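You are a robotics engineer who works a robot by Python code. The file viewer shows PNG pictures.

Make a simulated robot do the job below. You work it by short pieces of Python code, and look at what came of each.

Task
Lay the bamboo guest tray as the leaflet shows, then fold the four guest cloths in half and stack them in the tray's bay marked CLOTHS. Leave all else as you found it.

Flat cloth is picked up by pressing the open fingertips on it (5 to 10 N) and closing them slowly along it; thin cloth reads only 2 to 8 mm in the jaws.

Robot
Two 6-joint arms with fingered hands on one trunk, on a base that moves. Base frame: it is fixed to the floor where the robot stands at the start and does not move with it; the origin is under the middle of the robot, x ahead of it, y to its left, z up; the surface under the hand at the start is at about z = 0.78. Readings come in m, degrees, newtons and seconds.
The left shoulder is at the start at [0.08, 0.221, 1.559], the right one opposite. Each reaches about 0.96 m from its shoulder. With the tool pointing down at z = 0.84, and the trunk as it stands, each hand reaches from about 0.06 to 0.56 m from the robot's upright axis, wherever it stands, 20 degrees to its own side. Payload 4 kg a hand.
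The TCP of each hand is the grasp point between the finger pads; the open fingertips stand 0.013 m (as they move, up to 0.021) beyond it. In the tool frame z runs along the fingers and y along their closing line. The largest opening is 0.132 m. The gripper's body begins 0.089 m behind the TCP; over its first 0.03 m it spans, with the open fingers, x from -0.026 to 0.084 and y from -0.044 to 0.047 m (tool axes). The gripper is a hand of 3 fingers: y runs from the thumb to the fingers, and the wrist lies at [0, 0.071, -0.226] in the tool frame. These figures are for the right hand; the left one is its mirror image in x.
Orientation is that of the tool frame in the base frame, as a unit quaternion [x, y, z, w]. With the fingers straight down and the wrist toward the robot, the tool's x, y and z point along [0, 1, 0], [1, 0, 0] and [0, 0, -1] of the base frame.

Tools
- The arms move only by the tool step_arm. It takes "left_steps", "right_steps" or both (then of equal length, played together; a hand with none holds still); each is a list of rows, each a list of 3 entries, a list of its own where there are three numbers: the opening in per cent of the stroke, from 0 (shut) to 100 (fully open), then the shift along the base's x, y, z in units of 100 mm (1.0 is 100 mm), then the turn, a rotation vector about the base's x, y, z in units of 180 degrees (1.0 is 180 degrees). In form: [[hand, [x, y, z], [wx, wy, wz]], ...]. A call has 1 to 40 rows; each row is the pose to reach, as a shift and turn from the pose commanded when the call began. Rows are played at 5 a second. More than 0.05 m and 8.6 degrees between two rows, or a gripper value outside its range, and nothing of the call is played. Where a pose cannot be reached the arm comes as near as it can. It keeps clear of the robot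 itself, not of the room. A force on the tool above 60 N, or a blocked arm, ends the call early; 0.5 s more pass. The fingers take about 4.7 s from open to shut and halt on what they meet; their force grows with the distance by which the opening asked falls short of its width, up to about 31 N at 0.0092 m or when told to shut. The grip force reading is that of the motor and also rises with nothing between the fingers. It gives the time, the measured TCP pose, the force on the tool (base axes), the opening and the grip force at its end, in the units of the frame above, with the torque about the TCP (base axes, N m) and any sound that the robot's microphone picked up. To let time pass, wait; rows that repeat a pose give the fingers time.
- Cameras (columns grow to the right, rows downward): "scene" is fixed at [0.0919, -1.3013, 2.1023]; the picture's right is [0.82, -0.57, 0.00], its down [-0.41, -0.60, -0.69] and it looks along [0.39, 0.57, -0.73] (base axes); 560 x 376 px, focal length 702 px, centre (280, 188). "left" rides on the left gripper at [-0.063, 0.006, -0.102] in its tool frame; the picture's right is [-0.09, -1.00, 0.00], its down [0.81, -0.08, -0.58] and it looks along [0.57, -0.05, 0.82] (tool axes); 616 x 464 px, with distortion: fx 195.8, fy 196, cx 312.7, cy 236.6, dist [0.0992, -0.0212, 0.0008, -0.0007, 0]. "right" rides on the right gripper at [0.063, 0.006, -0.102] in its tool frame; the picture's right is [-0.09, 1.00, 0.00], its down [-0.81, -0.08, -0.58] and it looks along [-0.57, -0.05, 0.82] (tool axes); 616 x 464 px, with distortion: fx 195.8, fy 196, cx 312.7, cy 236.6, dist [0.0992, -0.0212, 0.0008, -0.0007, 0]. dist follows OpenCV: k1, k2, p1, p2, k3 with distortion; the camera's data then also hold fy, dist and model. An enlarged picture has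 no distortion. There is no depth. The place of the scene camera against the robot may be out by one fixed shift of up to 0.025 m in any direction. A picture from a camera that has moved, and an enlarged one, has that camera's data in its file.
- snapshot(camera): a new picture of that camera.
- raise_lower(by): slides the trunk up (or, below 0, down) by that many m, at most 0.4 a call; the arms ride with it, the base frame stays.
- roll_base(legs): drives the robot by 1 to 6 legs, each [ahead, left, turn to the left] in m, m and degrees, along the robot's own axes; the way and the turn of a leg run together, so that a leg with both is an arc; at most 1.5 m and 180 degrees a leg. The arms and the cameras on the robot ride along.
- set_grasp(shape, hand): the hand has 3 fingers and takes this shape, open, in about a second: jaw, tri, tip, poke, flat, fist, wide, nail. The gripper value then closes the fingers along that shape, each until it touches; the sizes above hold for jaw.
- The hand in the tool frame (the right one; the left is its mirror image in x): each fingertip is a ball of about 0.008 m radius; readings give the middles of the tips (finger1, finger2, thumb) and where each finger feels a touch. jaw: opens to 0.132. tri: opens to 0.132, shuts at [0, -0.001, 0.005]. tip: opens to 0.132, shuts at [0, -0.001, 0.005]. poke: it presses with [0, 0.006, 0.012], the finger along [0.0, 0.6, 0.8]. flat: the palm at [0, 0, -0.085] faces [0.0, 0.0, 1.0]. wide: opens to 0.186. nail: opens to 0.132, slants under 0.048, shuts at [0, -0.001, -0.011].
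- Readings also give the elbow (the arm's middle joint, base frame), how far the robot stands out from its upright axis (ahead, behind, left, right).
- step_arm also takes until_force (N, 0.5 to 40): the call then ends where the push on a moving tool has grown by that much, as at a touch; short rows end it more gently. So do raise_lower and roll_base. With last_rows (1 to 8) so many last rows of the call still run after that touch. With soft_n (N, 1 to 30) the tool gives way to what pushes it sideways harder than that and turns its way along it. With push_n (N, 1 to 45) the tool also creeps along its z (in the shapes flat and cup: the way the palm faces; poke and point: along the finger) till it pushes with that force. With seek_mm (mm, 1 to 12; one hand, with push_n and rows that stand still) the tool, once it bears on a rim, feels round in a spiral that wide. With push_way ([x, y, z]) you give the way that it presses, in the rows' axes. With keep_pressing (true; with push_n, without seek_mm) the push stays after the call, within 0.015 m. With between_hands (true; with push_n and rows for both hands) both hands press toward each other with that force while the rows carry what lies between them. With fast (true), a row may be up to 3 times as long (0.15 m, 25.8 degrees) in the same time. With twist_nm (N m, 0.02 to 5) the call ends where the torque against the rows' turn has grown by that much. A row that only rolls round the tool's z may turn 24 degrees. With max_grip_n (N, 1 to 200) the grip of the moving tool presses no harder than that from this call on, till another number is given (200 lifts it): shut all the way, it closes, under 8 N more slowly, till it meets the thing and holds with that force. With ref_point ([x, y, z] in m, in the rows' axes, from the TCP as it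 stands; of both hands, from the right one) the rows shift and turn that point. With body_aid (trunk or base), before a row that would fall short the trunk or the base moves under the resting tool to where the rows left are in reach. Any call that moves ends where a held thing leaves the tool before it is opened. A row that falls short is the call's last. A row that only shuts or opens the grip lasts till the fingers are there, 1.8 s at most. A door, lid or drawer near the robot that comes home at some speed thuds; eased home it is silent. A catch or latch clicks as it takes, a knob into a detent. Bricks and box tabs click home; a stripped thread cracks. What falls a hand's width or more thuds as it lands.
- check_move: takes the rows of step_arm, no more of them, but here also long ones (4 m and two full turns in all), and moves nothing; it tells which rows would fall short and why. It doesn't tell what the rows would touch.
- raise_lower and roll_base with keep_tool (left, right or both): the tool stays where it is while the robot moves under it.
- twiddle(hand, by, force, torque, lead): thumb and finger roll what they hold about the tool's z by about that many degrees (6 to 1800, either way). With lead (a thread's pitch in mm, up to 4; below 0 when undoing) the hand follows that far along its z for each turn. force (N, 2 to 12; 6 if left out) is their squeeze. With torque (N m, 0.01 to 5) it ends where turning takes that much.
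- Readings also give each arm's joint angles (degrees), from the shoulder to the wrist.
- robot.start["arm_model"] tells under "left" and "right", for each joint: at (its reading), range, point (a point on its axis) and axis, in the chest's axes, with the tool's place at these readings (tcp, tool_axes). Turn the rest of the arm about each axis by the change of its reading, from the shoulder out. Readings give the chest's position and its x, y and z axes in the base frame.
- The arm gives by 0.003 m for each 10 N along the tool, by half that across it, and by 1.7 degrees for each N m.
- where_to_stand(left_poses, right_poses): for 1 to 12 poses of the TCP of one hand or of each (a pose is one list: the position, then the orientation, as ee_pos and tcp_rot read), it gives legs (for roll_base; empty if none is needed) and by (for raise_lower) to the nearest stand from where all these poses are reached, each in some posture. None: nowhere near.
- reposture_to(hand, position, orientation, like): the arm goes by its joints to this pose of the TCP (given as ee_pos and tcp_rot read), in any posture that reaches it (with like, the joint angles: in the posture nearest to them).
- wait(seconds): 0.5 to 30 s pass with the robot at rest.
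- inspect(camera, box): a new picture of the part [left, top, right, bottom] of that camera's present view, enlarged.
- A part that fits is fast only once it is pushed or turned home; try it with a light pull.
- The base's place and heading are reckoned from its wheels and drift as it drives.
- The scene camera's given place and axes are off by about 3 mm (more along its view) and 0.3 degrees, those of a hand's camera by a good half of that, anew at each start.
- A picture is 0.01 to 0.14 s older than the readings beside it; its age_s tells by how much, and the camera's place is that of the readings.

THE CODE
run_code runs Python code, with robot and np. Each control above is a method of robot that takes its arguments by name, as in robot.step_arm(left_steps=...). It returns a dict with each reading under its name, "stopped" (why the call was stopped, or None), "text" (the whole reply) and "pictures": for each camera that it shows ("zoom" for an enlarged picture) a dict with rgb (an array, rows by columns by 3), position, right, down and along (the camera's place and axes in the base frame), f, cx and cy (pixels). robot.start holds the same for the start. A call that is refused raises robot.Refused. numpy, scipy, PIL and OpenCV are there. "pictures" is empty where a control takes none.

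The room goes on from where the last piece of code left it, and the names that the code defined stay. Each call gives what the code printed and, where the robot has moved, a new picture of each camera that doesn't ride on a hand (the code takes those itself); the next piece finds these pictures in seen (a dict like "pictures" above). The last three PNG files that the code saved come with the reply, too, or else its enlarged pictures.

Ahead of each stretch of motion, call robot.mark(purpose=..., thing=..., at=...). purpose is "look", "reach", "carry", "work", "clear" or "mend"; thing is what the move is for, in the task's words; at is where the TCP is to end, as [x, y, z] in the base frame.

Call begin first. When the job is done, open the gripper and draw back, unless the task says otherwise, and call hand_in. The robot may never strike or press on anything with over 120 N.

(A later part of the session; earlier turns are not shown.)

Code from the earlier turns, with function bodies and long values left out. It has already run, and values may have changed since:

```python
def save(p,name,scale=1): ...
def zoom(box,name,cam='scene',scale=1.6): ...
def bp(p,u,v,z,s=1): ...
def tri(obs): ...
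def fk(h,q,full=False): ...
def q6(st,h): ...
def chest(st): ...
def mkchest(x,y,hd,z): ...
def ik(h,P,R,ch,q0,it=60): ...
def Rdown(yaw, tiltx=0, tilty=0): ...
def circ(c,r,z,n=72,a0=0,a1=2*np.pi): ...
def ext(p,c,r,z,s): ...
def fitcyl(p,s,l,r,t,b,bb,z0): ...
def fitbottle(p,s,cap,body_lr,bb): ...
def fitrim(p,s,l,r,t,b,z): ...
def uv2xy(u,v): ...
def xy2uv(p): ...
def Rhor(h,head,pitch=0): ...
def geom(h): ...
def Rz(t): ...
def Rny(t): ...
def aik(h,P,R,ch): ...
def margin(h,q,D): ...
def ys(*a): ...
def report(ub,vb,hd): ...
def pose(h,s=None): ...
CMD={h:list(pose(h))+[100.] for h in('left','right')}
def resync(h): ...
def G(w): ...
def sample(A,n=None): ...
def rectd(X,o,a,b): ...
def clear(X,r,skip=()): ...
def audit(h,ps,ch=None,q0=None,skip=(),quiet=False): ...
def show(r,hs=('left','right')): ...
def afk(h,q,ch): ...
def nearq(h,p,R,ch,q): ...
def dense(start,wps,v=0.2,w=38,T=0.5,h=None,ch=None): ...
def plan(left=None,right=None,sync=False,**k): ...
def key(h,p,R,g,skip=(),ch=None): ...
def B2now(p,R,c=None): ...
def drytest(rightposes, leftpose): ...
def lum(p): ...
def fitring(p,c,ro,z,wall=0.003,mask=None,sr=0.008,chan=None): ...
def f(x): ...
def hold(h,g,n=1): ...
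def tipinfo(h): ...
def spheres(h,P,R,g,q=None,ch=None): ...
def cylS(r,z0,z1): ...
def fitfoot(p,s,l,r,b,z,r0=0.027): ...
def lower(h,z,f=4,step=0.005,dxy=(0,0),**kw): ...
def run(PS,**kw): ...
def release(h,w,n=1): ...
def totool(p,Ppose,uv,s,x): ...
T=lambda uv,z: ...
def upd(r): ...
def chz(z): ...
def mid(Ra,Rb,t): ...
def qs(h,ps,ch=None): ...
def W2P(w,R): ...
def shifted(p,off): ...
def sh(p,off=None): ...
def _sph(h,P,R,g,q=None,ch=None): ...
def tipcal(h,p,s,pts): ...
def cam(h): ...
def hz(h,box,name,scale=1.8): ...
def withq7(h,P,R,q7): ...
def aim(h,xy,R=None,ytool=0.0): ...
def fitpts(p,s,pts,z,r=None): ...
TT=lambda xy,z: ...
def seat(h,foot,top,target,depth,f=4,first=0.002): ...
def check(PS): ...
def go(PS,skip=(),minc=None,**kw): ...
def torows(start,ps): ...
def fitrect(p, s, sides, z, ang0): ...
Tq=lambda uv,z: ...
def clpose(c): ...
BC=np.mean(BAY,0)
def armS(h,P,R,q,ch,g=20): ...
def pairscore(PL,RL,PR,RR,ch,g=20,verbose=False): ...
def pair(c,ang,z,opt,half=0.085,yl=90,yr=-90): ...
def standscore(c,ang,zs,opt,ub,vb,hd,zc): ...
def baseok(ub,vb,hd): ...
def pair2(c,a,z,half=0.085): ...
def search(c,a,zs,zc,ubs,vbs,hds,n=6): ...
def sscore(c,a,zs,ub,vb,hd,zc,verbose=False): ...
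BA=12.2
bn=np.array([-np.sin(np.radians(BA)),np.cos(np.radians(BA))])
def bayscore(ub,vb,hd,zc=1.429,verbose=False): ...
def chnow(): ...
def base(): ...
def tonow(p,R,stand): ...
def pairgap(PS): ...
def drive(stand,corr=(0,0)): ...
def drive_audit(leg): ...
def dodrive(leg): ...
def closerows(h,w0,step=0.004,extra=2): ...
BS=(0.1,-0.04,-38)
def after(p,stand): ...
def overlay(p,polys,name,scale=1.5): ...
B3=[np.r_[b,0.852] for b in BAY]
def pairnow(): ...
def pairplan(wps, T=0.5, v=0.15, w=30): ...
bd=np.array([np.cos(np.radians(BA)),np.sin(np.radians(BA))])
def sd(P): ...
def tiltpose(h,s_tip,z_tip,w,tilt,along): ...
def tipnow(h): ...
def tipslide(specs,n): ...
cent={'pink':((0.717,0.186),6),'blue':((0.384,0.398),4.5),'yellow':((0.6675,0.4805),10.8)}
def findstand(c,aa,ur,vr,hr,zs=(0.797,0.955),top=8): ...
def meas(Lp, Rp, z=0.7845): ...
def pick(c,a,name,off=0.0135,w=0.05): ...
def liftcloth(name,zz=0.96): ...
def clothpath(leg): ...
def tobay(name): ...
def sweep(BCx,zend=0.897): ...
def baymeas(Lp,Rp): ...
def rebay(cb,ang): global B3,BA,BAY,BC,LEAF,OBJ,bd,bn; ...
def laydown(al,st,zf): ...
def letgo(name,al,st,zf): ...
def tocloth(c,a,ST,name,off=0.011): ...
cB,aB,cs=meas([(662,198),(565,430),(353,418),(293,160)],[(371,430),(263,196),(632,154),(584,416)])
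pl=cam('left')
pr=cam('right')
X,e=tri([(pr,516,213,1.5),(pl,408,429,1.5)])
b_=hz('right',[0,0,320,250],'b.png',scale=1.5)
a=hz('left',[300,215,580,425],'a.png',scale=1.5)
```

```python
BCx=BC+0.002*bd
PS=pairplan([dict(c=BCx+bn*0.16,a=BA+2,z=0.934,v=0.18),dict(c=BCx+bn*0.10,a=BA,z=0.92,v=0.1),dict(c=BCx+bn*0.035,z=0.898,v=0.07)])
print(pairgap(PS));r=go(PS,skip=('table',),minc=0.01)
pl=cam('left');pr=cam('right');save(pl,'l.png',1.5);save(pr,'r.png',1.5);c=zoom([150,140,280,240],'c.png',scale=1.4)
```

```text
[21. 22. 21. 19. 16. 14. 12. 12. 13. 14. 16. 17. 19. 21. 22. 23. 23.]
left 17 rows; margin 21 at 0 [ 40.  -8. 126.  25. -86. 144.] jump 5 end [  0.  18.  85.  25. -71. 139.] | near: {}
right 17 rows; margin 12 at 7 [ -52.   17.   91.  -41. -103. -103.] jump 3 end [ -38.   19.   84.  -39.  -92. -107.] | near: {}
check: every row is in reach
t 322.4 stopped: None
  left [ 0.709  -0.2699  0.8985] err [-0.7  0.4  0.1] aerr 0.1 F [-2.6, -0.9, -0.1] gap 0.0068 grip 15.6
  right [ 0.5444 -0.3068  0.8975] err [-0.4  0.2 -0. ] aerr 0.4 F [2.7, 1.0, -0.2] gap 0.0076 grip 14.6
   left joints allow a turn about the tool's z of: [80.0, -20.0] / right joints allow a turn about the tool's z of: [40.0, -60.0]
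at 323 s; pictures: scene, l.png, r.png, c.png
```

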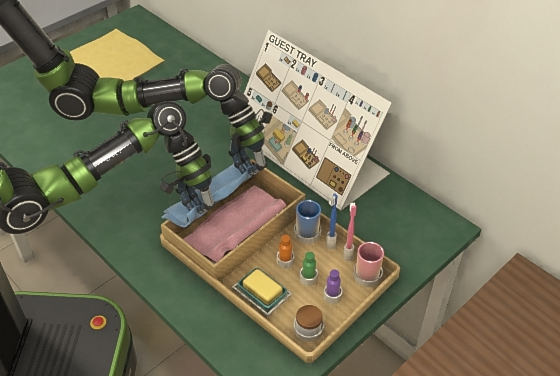

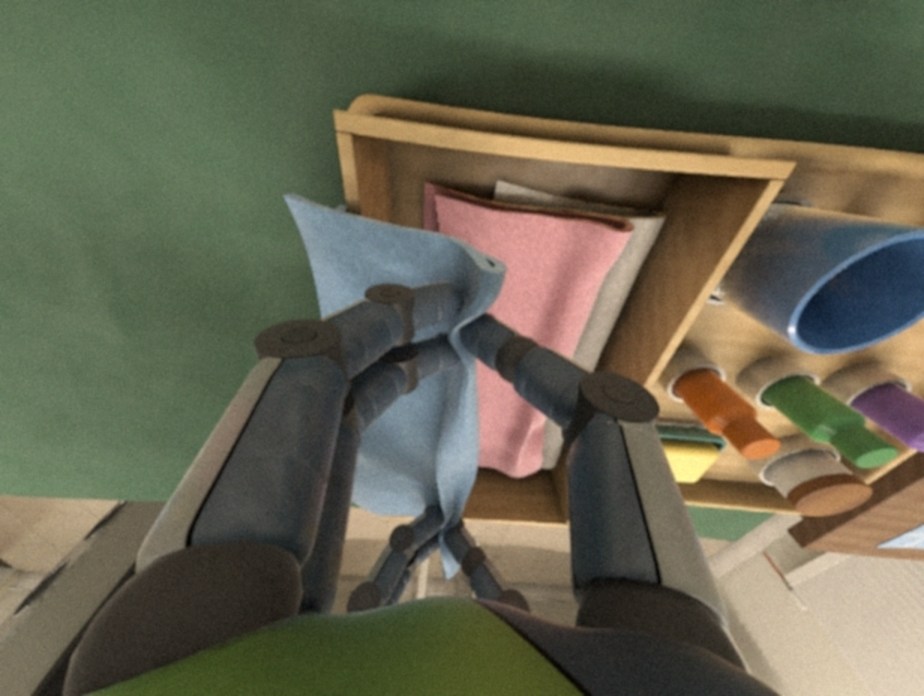

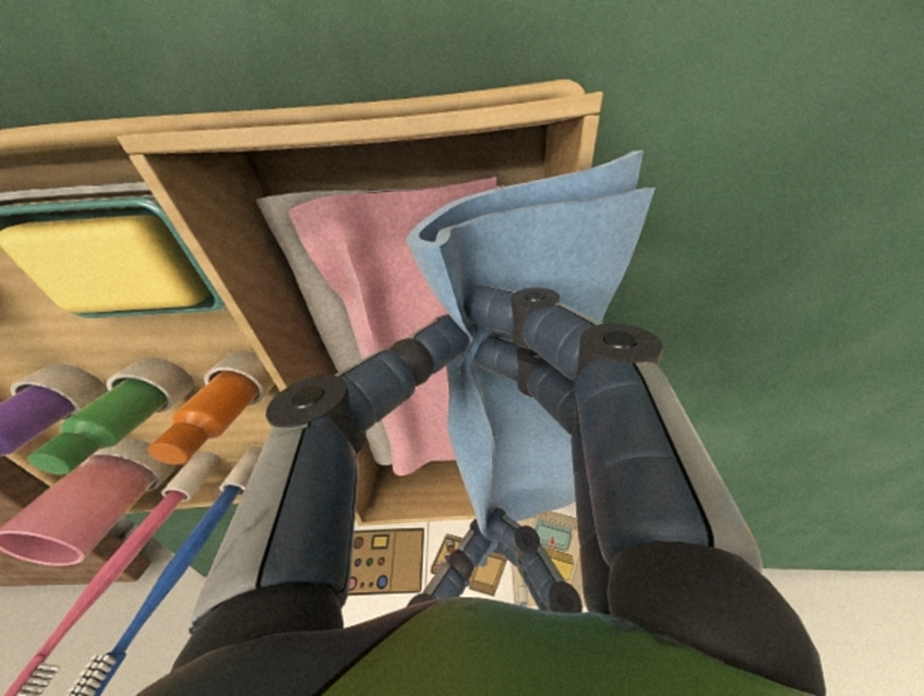

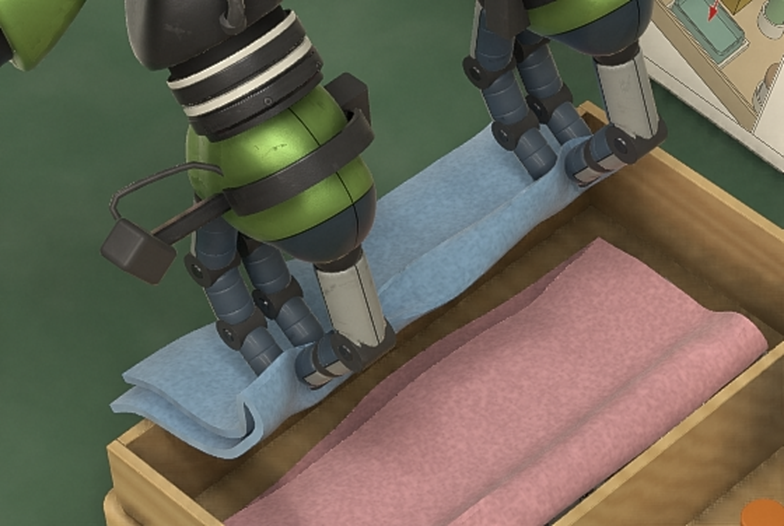

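```python
cb,ang=baymeas([(350,133),(768,179)],[(583,115),(143,154)])
print('blue top far',sd(bp(pl,285,196,0.860,1.5)),'top near',sd(bp(pr,656,188,0.860,1.5)),'bottom near',sd(bp(pr,643,151,0.853,1.5)),'fold far',sd(bp(pl,505,266,0.885,1.5)),'fold near',sd(bp(pr,408,236,0.885,1.5)))
print(sd(CMD['left'][0]),sd(CMD['right'][0]))
X,e=tri([(pl,633,229,1.5),(pr,394,473,1.5)]);print('pink fold far',sd(X),X[2],e)
a=hz('left',[170,100,350,230],'a.png',scale=1.4)
```

```text
[[0.1469, 0.0861], [0.145, -0.0848], [-0.1471, 0.0849], [-0.1474, -0.0859]]
bay centre [-0.0007  0.0001] angle 0.22
blue top far [0.1236 0.1128] top near [-0.1212  0.1147] bottom near [-0.1335  0.1095] fold far [0.1126 0.0223] fold near [-0.1189  0.0166]
[0.0865 0.035 ] [-0.0825  0.035 ]
pink fold far [ 0.1178 -0.0566] 0.820951223154772 [0.000996752605022217, 0.0009967526050223517]
at 323 s; pictures: a.png
```

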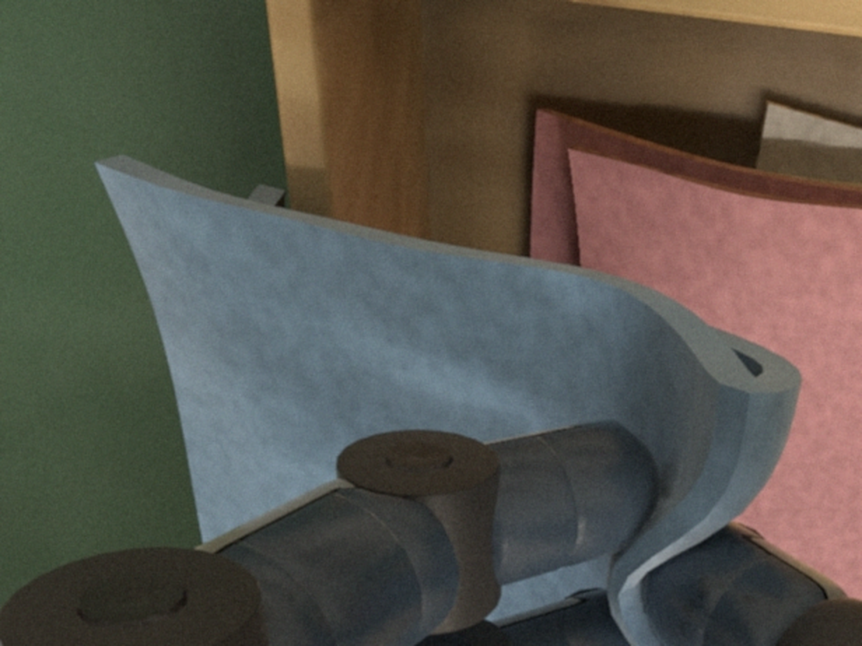

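```python
rebay(cb,ang*0.6)
r=laydown(0.006,-0.036,0.845)
pl=cam('left');pr=cam('right');save(pl,'l.png',1.5);save(pr,'r.png',1.5);c=zoom([140,110,330,290],'c.png',scale=1.2)
```

```text
[24. 25. 27. 29. 30. 32. 33. 34. 34. 32. 31.]
left 11 rows; margin 31 at 10 [ -4.  28.  60.  26. -57. 137.] jump 3 end [ -4.  28.  60.  26. -57. 137.] | near: {'bay': (13, 10), 'bluecup': (25, 10)}
right 11 rows; margin 24 at 0 [ -38.   19.   83.  -39.  -91. -107.] jump 2 end [ -31.   22.   70.  -38.  -79. -106.] | near: {'bay': (12, 10)}
check: every row is in reach
t 325.4 stopped: None
  left [ 0.7274 -0.3388  0.8451] err [-1.  -0.2 -0.4] aerr 0.2 F [-2.8, -1.2, 0.3] gap 0.0068 grip 15.5
  right [ 0.5633 -0.3753  0.8449] err [-0.2  0.4  0.3] aerr 0.3 F [2.4, 0.9, 0.1] gap 0.0076 grip 15.1
   left joints allow a turn about the tool's z of: [70.0, -20.0] / right joints allow a turn about the tool's z of: [290.0, -50.0]
at 326 s; pictures: scene, l.png, r.png, c.png
```

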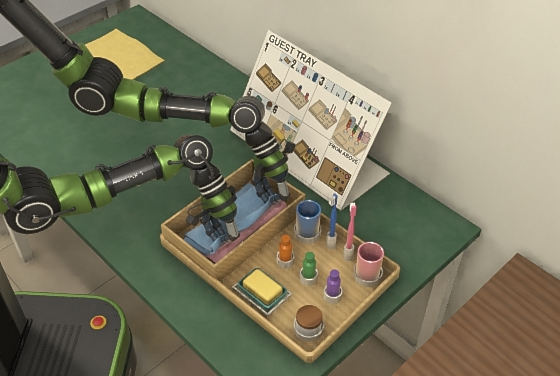

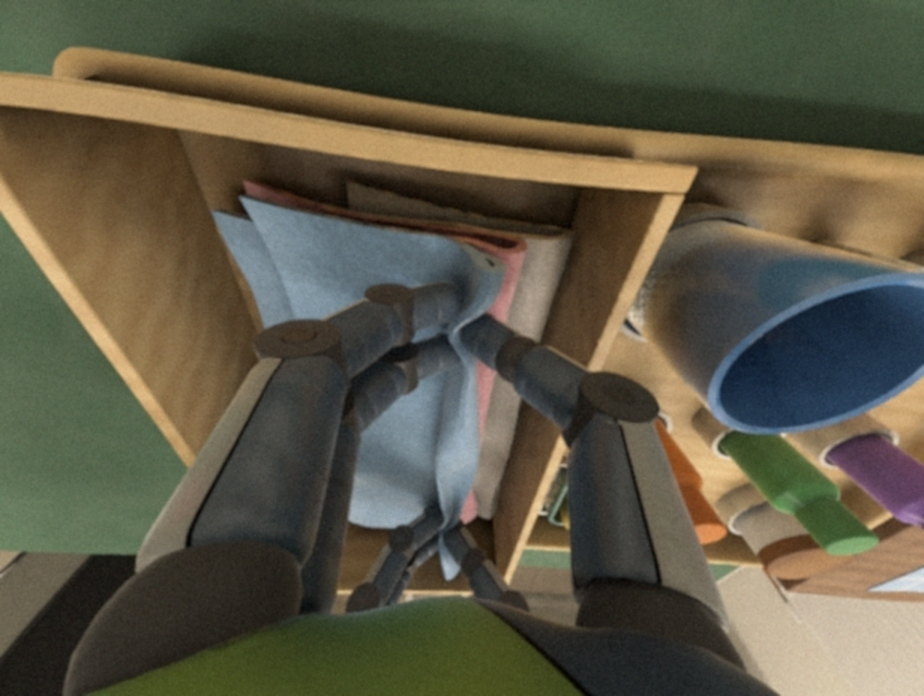

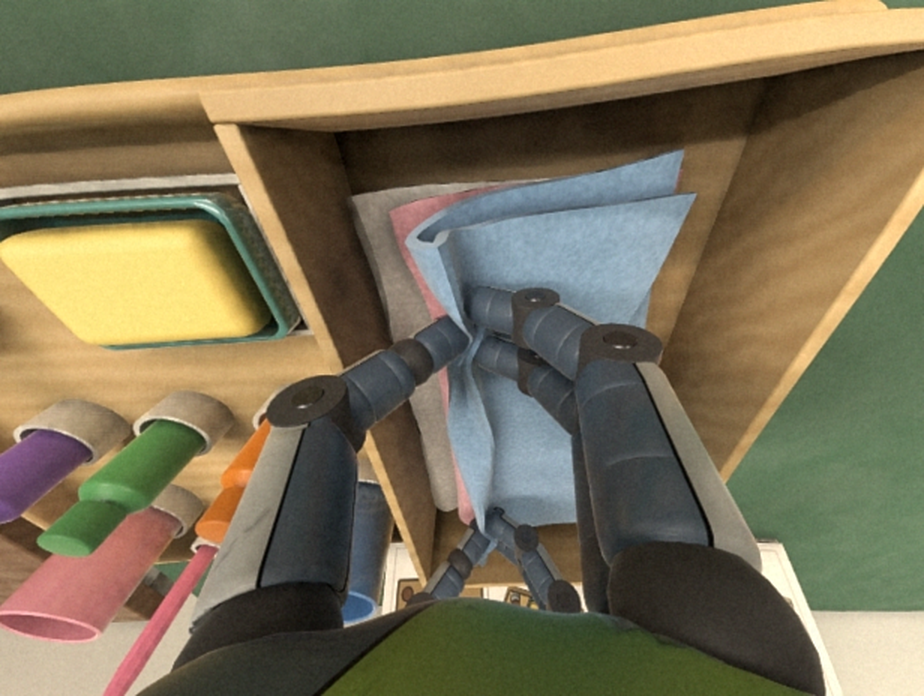

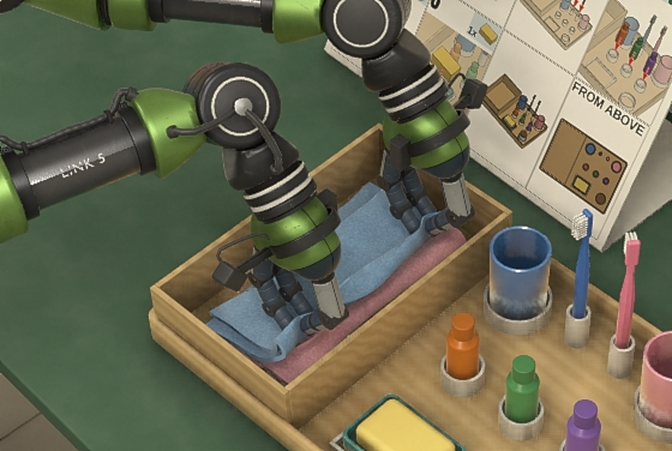

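```python
print('top far',sd(bp(pl,239,197,0.813,1.5)),'bottom far',sd(bp(pl,213,212,0.806,1.5)),'top near',sd(bp(pr,697,193,0.815,1.5)),'bottom near',sd(bp(pr,684,149,0.809,1.5)))
print('pink far',sd(bp(pl,244,181,0.799,1.5)),'white',sd(bp(pl,348,182,0.792,1.5)))
cs_=sh(c,(-0.002,0.002))
for o in ([(pr,697,193,1.5),(cs_,211,311,1.2)],[(pr,684,149,1.5),(cs_,204,323,1.2)],[(pl,239,197,1.5),(cs_,379,186,1.2)]):
    X,e=tri(o);print(sd(X),X[2].round(4),np.round(e,4))
```

```text
top far [0.1258 0.055 ] bottom far [0.1174 0.0717] top near [-0.1147  0.0556] bottom near [-0.1287  0.0495]
pink far [0.1292 0.0598] white [0.1332 0.0203]
[-0.1178  0.0437] 0.8315 [0.0012 0.0012]
[-0.1302  0.0389] 0.8277 [0. 0.]
[0.1239 0.0604] 0.8033 [0.0007 0.0007]
at 326 s; pictures: none, as the robot has not moved
```

```python
r=letgo('blue guest cloth',0.006,-0.036,0.845)
pl=cam('left');pr=cam('right');save(pl,'l.png',1.5);save(pr,'r.png',1.5);c=zoom([140,110,330,290],'c.png',scale=1.2)
```

```text
[31. 31. 31. 31. 32. 32. 33. 33. 32. 30. 28. 25. 24.]
left 13 rows; margin 31 at 12 [ -2.  24.  79.  24. -71. 141.] jump 5 end [ -2.  24.  79.  24. -71. 141.] | near: {'bay': (8, 3), 'bluecup': (22, 3)}
right 13 rows; margin 24 at 12 [ -34.   21.   83.  -38.  -91. -111.] jump 3 end [ -34.   21.   83.  -38.  -91. -111.] | near: {'bay': (7, 3)}
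check: every row is in reach
t 328.9 stopped: None
  left [ 0.7218 -0.3088  0.9154] err [ 0.2 -0.5 -0.1] aerr 0.2 F [-0.6, -0.8, 0.2] gap 0.0472 grip 0.0
  right [ 0.5561 -0.346   0.9144] err [-0.6 -0.6 -0.2] aerr 0.3 F [0.3, -0.4, -0.3] gap 0.047 grip 0.1
   left joints allow a turn about the tool's z of: [90.0, -20.0] / right joints allow a turn about the tool's z of: [40.0, -60.0]
at 329 s; pictures: scene, l.png, r.png, c.png
```

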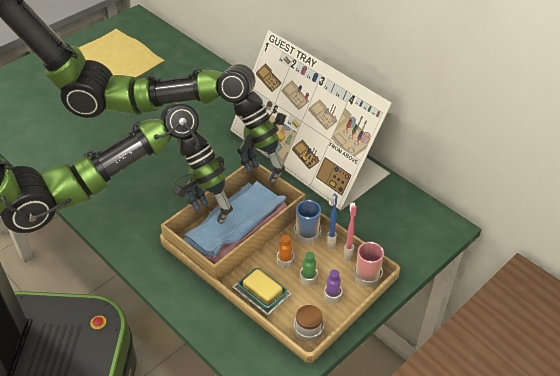

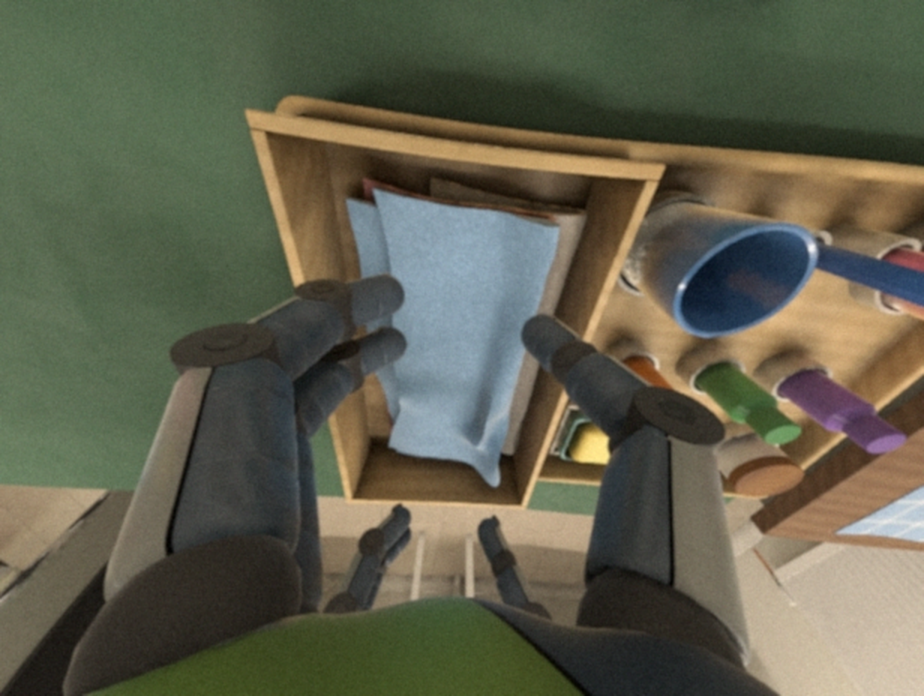

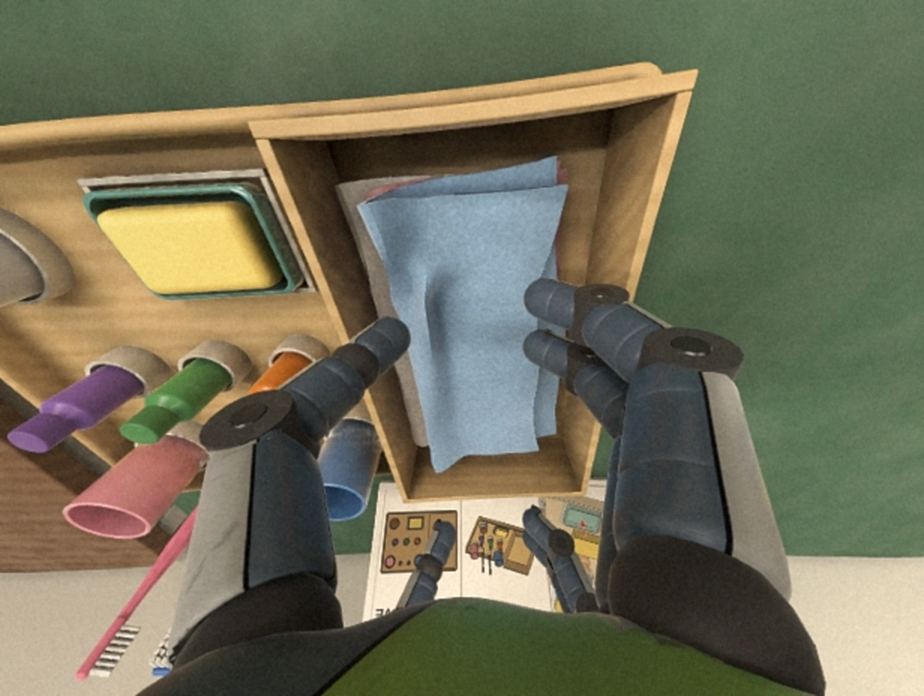

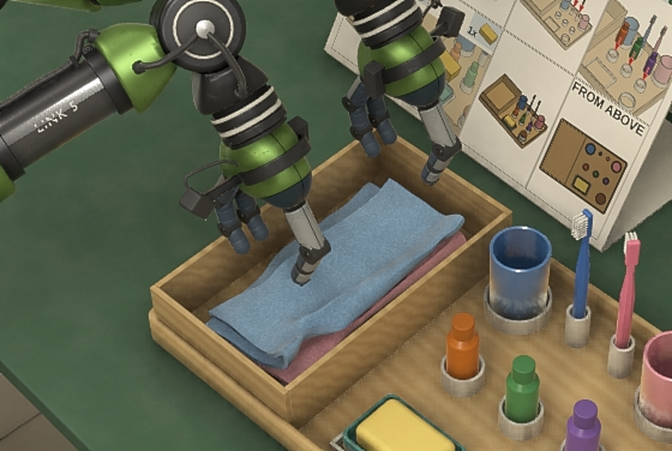

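```python
cs_=sh(c,(-0.002,0.002))
for nm,o in (('fold far',[(pl,559,226,1.5),(pr,438,472,1.5)]),('fold near',[(pr,358,206,1.5),(pl,496,486,1.5)]),('top far',[(pl,373,189,1.5),(pr,538,451,1.5)]),('bot far',[(pl,346,199,1.5),(pr,556,434,1.5)]),('top near',[(pr,568,185,1.5),(pl,389,449,1.5)]),('bot near',[(pr,556,156,1.5),(cs_,205,322,1.2)])):
    X,e=tri(o);print(nm,sd(X),X[2].round(4),np.round(e,4))
a=hz('left',[215,95,415,245],'a.png',scale=1.3);b_=hz('right',[200,80,400,230],'b.png',scale=1.3);d_=hz('left',[240,240,365,335],'c.png',scale=1.2)
```

```text
fold far [ 0.1216 -0.0543] 0.8401 [0.0003 0.0003]
fold near [-0.1197 -0.0545] 0.849 [0.002 0.002]
top far [0.1271 0.0505] 0.8184 [0.0012 0.0012]
bot far [0.1181 0.0714] 0.8051 [0.0009 0.0009]
top near [-0.1147  0.0582] 0.8146 [0.0014 0.0014]
bot near [-0.1277  0.0451] 0.8217 [0.0026 0.0026]
at 329 s; pictures: a.png, b.png, c.png
```

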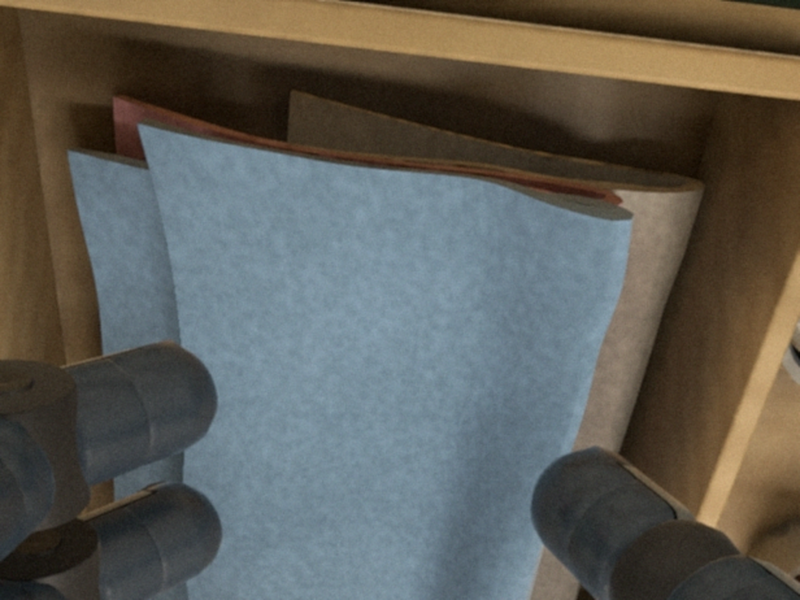

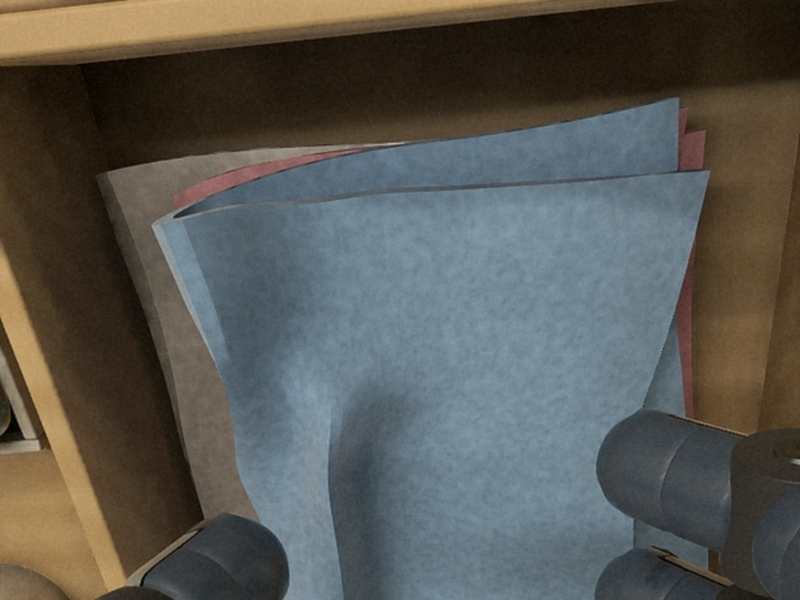

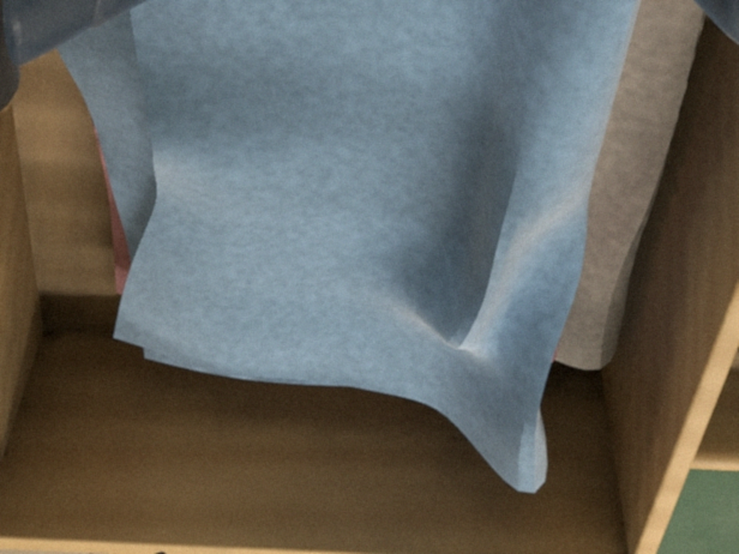

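```python
c=zoom([175,170,295,275],'c.png',scale=1.6);b_=hz('right',[260,250,390,335],'b.png',scale=1.2)
```

```text
at 329 s; pictures: c.png, b.png
```

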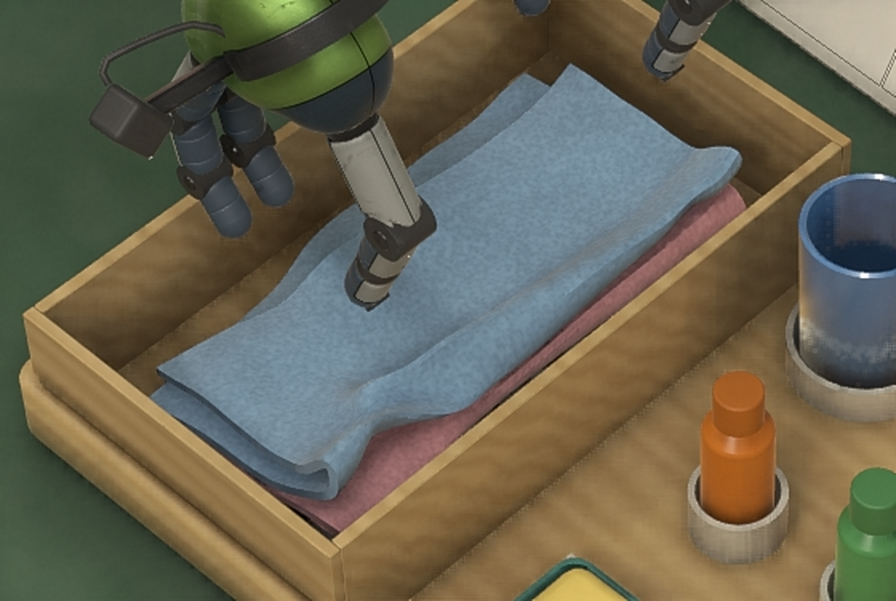

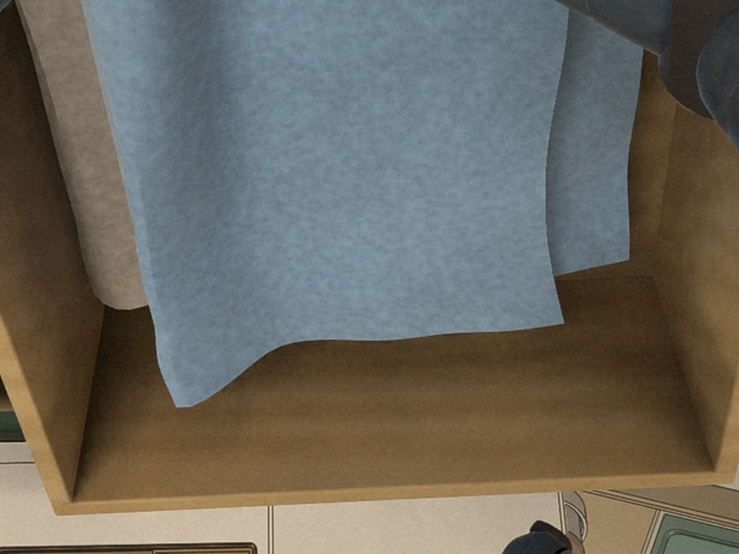

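```python
cY=np.array(cent['yellow'][0])+[-0.003,0.003];nY=np.array([np.cos(np.radians(10.8)),np.sin(np.radians(10.8))])
res=findstand(cY-0.011*nY,100.8,np.arange(0.125,0.27,0.0125),np.arange(-0.1,0.2,0.025),range(5,46,5),top=12)
good=[(round(float(np.hypot(u-0.1,v+0.04)+abs(h+38)/200),2),s,u,v,h) for s,u,v,h in res if s>=15];good.sort();print(good[:15])
```

```text
[(17.5, 0.2, -0.025, 35), (17.4, 0.263, 0.05, 10), (16.7, 0.25, 0.05, 10), (16.5, 0.225, -0.0, 25), (15.8, 0.188, -0.025, 35), (15.7, 0.25, 0.075, 5), (15.7, 0.25, 0.025, 15), (15.7, 0.238, 0.025, 20), (15.7, 0.213, -0.0, 30), (15.3, 0.2, -0.0, 30), (15.2, 0.225, 0.025, 20), (15.0, 0.188, -0.0, 30)]
[(0.4, 15.7, 0.25, 0.075, 5), (0.41, 16.7, 0.25, 0.05, 10), (0.43, 15.2, 0.225, 0.025, 20), (0.43, 15.7, 0.25, 0.025, 15), (0.43, 17.4, 0.263, 0.05, 10), (0.44, 15.0, 0.188, -0.0, 30), (0.44, 15.7, 0.238, 0.025, 20), (0.45, 15.3, 0.2, -0.0, 30), (0.45, 15.8, 0.188, -0.025, 35), (0.45, 16.5, 0.225, -0.0, 25), (0.46, 15.7, 0.213, -0.0, 30), (0.47, 17.5, 0.2, -0.025, 35)]
at 329 s; pictures: none, as the robot has not moved
```

```python
r=tocloth(cY,10.8,(0.225,0.0,25),'yellow guest cloth')
pl=cam('left');pr=cam('right');save(pl,'l.png',1.5);save(pr,'r.png',1.5)
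```

```text
[25. 26. 25. 22. 20. 18. 18.]
left 7 rows; margin 18 at 6 [ 12.  13.  96.  17. -73. 154.] jump 4 end [ 12.  13.  96.  17. -73. 154.] | near: {}
right 7 rows; margin 25 at 0 [ -35.   21.   83.  -38.  -90. -112.] jump 3 end [ -42.   28.   74.  -33.  -79. -124.] | near: {}
check: every row is in reach
t 330.9 stopped: None
  left [ 0.7591 -0.1553  0.9254] err [-0.4  0.4 -0.1] aerr 0.2 F [-0.5, -0.9, -0.3] gap 0.0488 grip 0.1
  right [ 0.6259 -0.2599  0.9242] err [-0.2 -0.3 -0.4] aerr 0.1 F [0.2, -0.2, -0.3] gap 0.0488 grip 0.1
   left joints allow a turn about the tool's z of: [80.0, -10.0] / right joints allow a turn about the tool's z of: [80.0, -40.0]
drive [ 0.119  0.08  62.9  ] {'leaflet': 46, 'bay': 56}
base [ 0.2227  0.0378 25.5   ] [ 0.2259 -0.0003] stopped None t 334.2
t 334.2 stopped: None
  left [0.6342 0.5664 0.9256] err [0. 0. 0.] aerr 0.0 F [0.8, -1.0, -0.5] gap 0.0488 grip 0.0
  right [0.6679 0.4008 0.9245] err [0. 0. 0.] aerr 0.0 F [0.2, 0.3, -0.1] gap 0.0488 grip 0.2
at 334 s; pictures: scene, l.png, r.png
```

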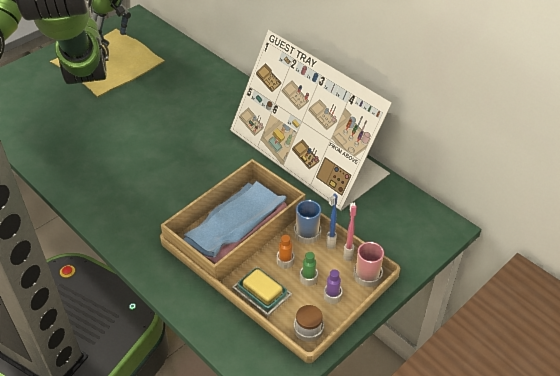

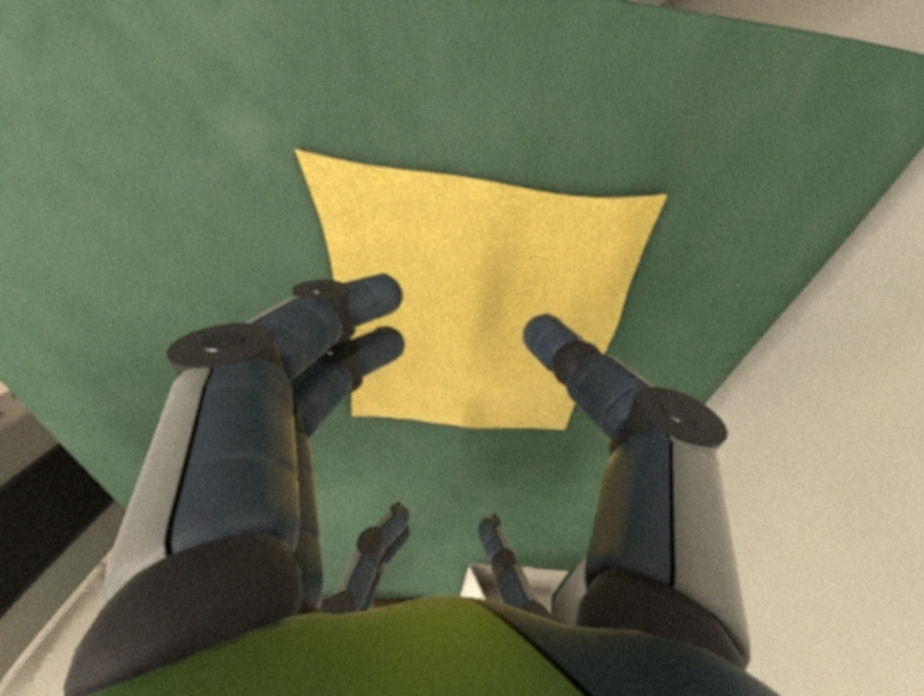

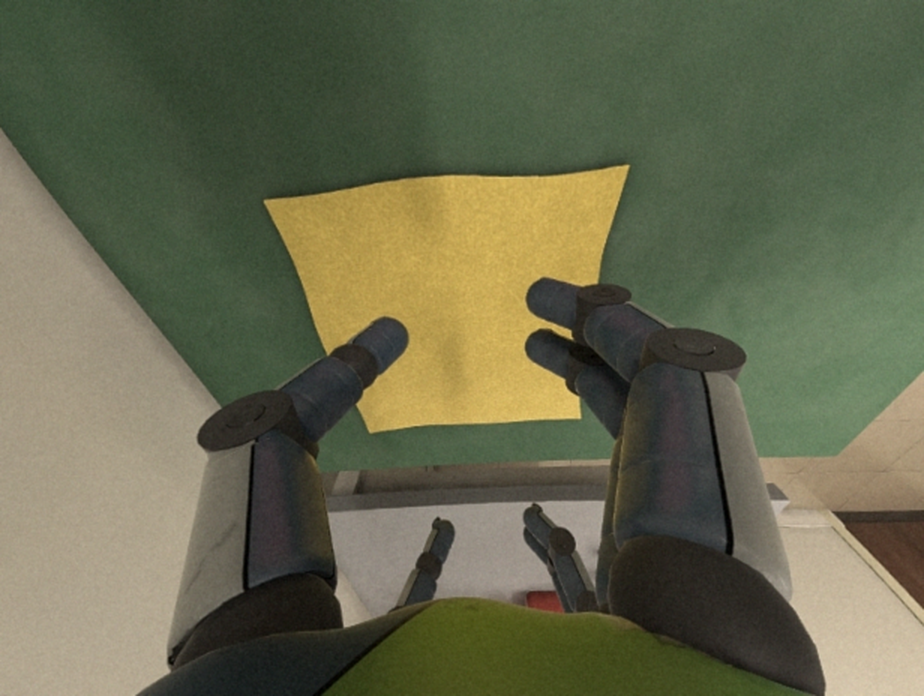

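```python
cY,aY,cs=meas([(667,194),(565,430),(351,415),(295,149)],[(370,433),(264,200),(630,165),(581,418)])
assert abs(aY-10.8)<2.5 and np.linalg.norm(cY-[0.6645,0.4835])<0.02
n=np.array([np.cos(np.radians(aY)),np.sin(np.radians(aY))]);off=0.0105;w=0.053
A_=pair2(cY-off*n,aY+90,0.7995);B_=pair2(cY-off*n,aY+90,0.825)
robot.mark(purpose='reach',thing='yellow guest cloth',at=[float(x) for x in A_[2]])
PS=plan(left=[dict(p=B_[0],R=B_[1],g=G(w),v=0.13),dict(p=A_[0],v=0.05)],right=[dict(p=B_[2],R=B_[3],g=G(w),v=0.13),dict(p=A_[2],v=0.05)],sync=True,T=0.4)
print(pairgap(PS));r=go(PS,skip=('table',),minc=0.005);assert not r['stopped']
robot.mark(purpose='work',thing='yellow guest cloth',at=[float(x) for x in A_[2]])
r=run({h:hold(h,G(w),6)+closerows(h,w,extra=1) for h in('left','right')},push_n=8,max_grip_n=15)
for h in('left','right'): print(h,'offset',round(float((pose(h)[0][:2]-cY)@n),4))
pl=cam('left');pr=cam('right');save(pl,'l.png',1.5);save(pr,'r.png',1.5)
```

```text
0 [[0.7614, 0.6371], [0.7618, 0.6368]]
1 [[0.8109, 0.392], [0.8126, 0.3909]]
2 [[0.5616, 0.3449], [0.5644, 0.342]]
3 [[0.5122, 0.5889], [0.5144, 0.5845]]
centre [0.6624 0.4896] angle 11.36 sides [0.2506 0.2533 0.2482 0.2533]
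[18. 19. 20. 22. 23. 22. 19. 18. 17.]
left 9 rows; margin 18 at 0 [ 12.  13.  95.  17. -72. 154.] jump 4 end [ 12.  13.  75.  21. -53. 147.] | near: {}
right 9 rows; margin 17 at 8 [ -42.   31.   47.  -38.  -60. -110.] jump 5 end [ -42.   31.   47.  -38.  -60. -110.] | near: {}
check: every row is in reach
t 336.4 stopped: None
  left [0.6353 0.5713 0.7993] err [-0.1  0.4 -0.2] aerr 0.2 F [0.6, -1.2, 0.7] gap 0.0516 grip 0.0
  right [0.6687 0.4049 0.7997] err [-0.2  0.7  0.2] aerr 0.2 F [0.3, 0.2, 0.3] gap 0.0518 grip 0.0
   left joints allow a turn about the tool's z of: [230.0, -10.0] / right joints allow a turn about the tool's z of: [30.0, -40.0]
t 342.6 stopped: None
  left [0.6343 0.571  0.7955] err [-1.1  0.1 -4. ] aerr 0.1 F [-3.6, -2.3, 8.0] gap 0.0132 grip 14.6
  right [0.6671 0.4049 0.7946] err [-1.8  0.7 -4.9] aerr 0.2 F [-4.5, -0.3, 8.2] gap 0.014 grip 14.6
   left_mean force: [-2.6, -1.68, 7.25] / right_mean force: [-2.29, -0.64, 7.17] / left joints allow a turn about the tool's z of: [130.0, -10.0] / right joints allow a turn about the tool's z of: [30.0, -40.0]
left offset -0.0115
right offset -0.0121
at 343 s; pictures: scene, l.png, r.png
```

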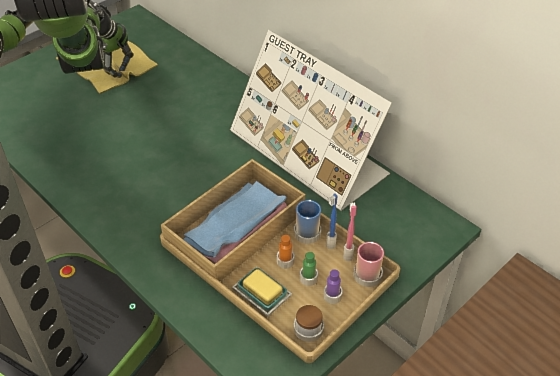

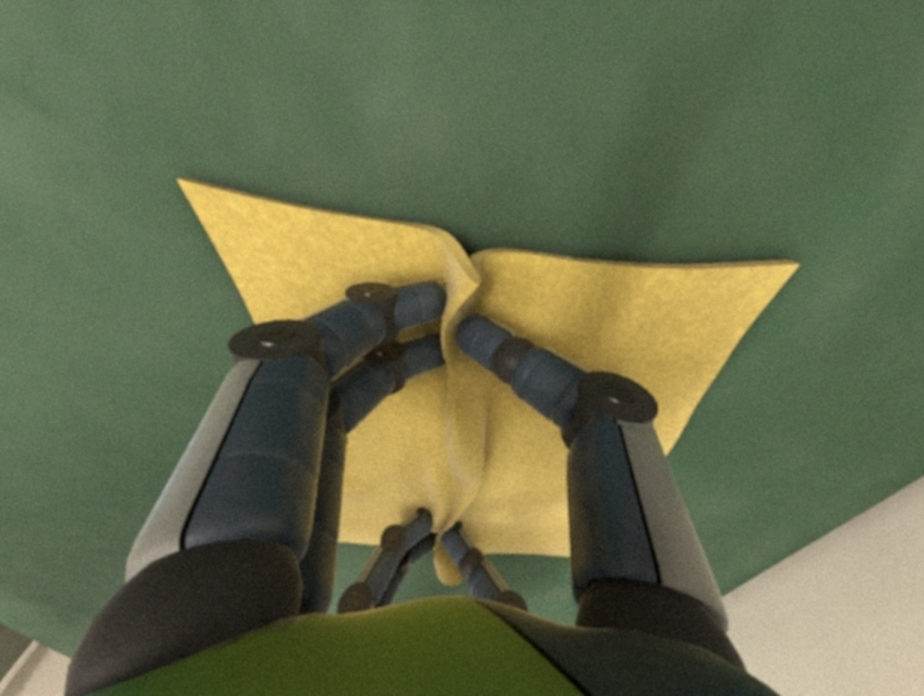

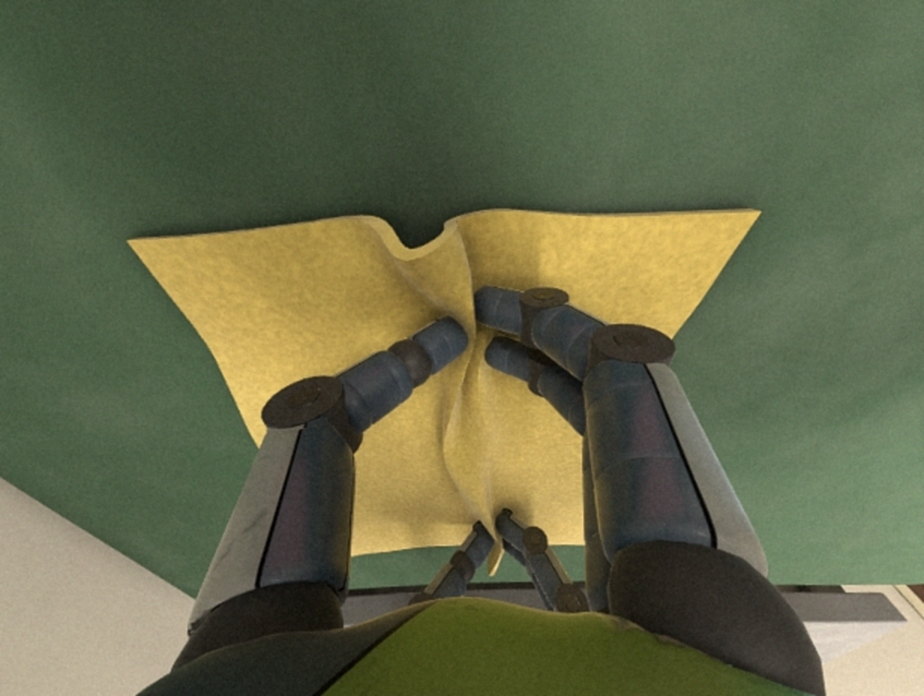

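```python
for nm,p,pts in(('L',pl,[(800,265),(177,179)]),('R',pr,[(127,240),(762,210)])):
    print(nm,[np.round((bp(p,u,v,0.7845,1.5)[:2]-pose('left' if nm=='L' else 'right')[0][:2])@Rz(np.radians(aY))[:2,:2],4) for u,v in pts])
leg=drive(BS);print(leg);P=clothpath(leg)
r=liftcloth('yellow guest cloth',0.96)
pl=cam('left');pr=cam('right');save(pl,'l.png',1.5);save(pr,'r.png',1.5)
```

```text
L [array([0.1198, 0.0355]), array([-0.0932,  0.0427])]
R [array([ 0.1125, -0.0426]), array([-0.1006, -0.0325])]
[-0.11596348056986217, -0.07666399428032299, -63.50000000000001]
[[[0.2, 0.92], [0.19, 0.66]], [[0.25, 0.83], [0.2, 0.57]], [[0.28, 0.74], [0.2, 0.49]], [[0.3, 0.64], [0.19, 0.4]], [[0.31, 0.54], [0.17, 0.32]], [[0.31, 0.44], [0.14, 0.24]], [[0.29, 0.34], [0.09, 0.17]], [[0.25, 0.24], [0.04, 0.1]], [[0.21, 0.16], [-0.03, 0.05]]]
[15. 17. 19. 22. 22. 21. 20. 19. 18. 18. 17. 16. 16.]
left 13 rows; margin 16 at 12 [ 12.  16.  99.  17. -78. 156.] jump 3 end [ 12.  16.  99.  17. -78. 156.] | near: {}
right 13 rows; margin 15 at 0 [ -42.   32.   45.  -39.  -59. -109.] jump 4 end [ -42.   30.   77.  -33.  -83. -126.] | near: {}
check: every row is in reach
t 345.8 stopped: None
  left [0.6353 0.5714 0.9561] err [ 1.   0.4 -4.3] aerr 0.3 F [1.0, -2.2, -0.6] gap 0.0092 grip 15.2
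  right [0.6688 0.4049 0.9556] err [ 1.7  0.  -3.9] aerr 0.2 F [0.0, 1.5, -0.4] gap 0.0114 grip 15.5
   left joints allow a turn about the tool's z of: [70.0, -10.0] / right joints allow a turn about the tool's z of: [60.0, -40.0]
at 347 s; pictures: scene, l.png, r.png
```

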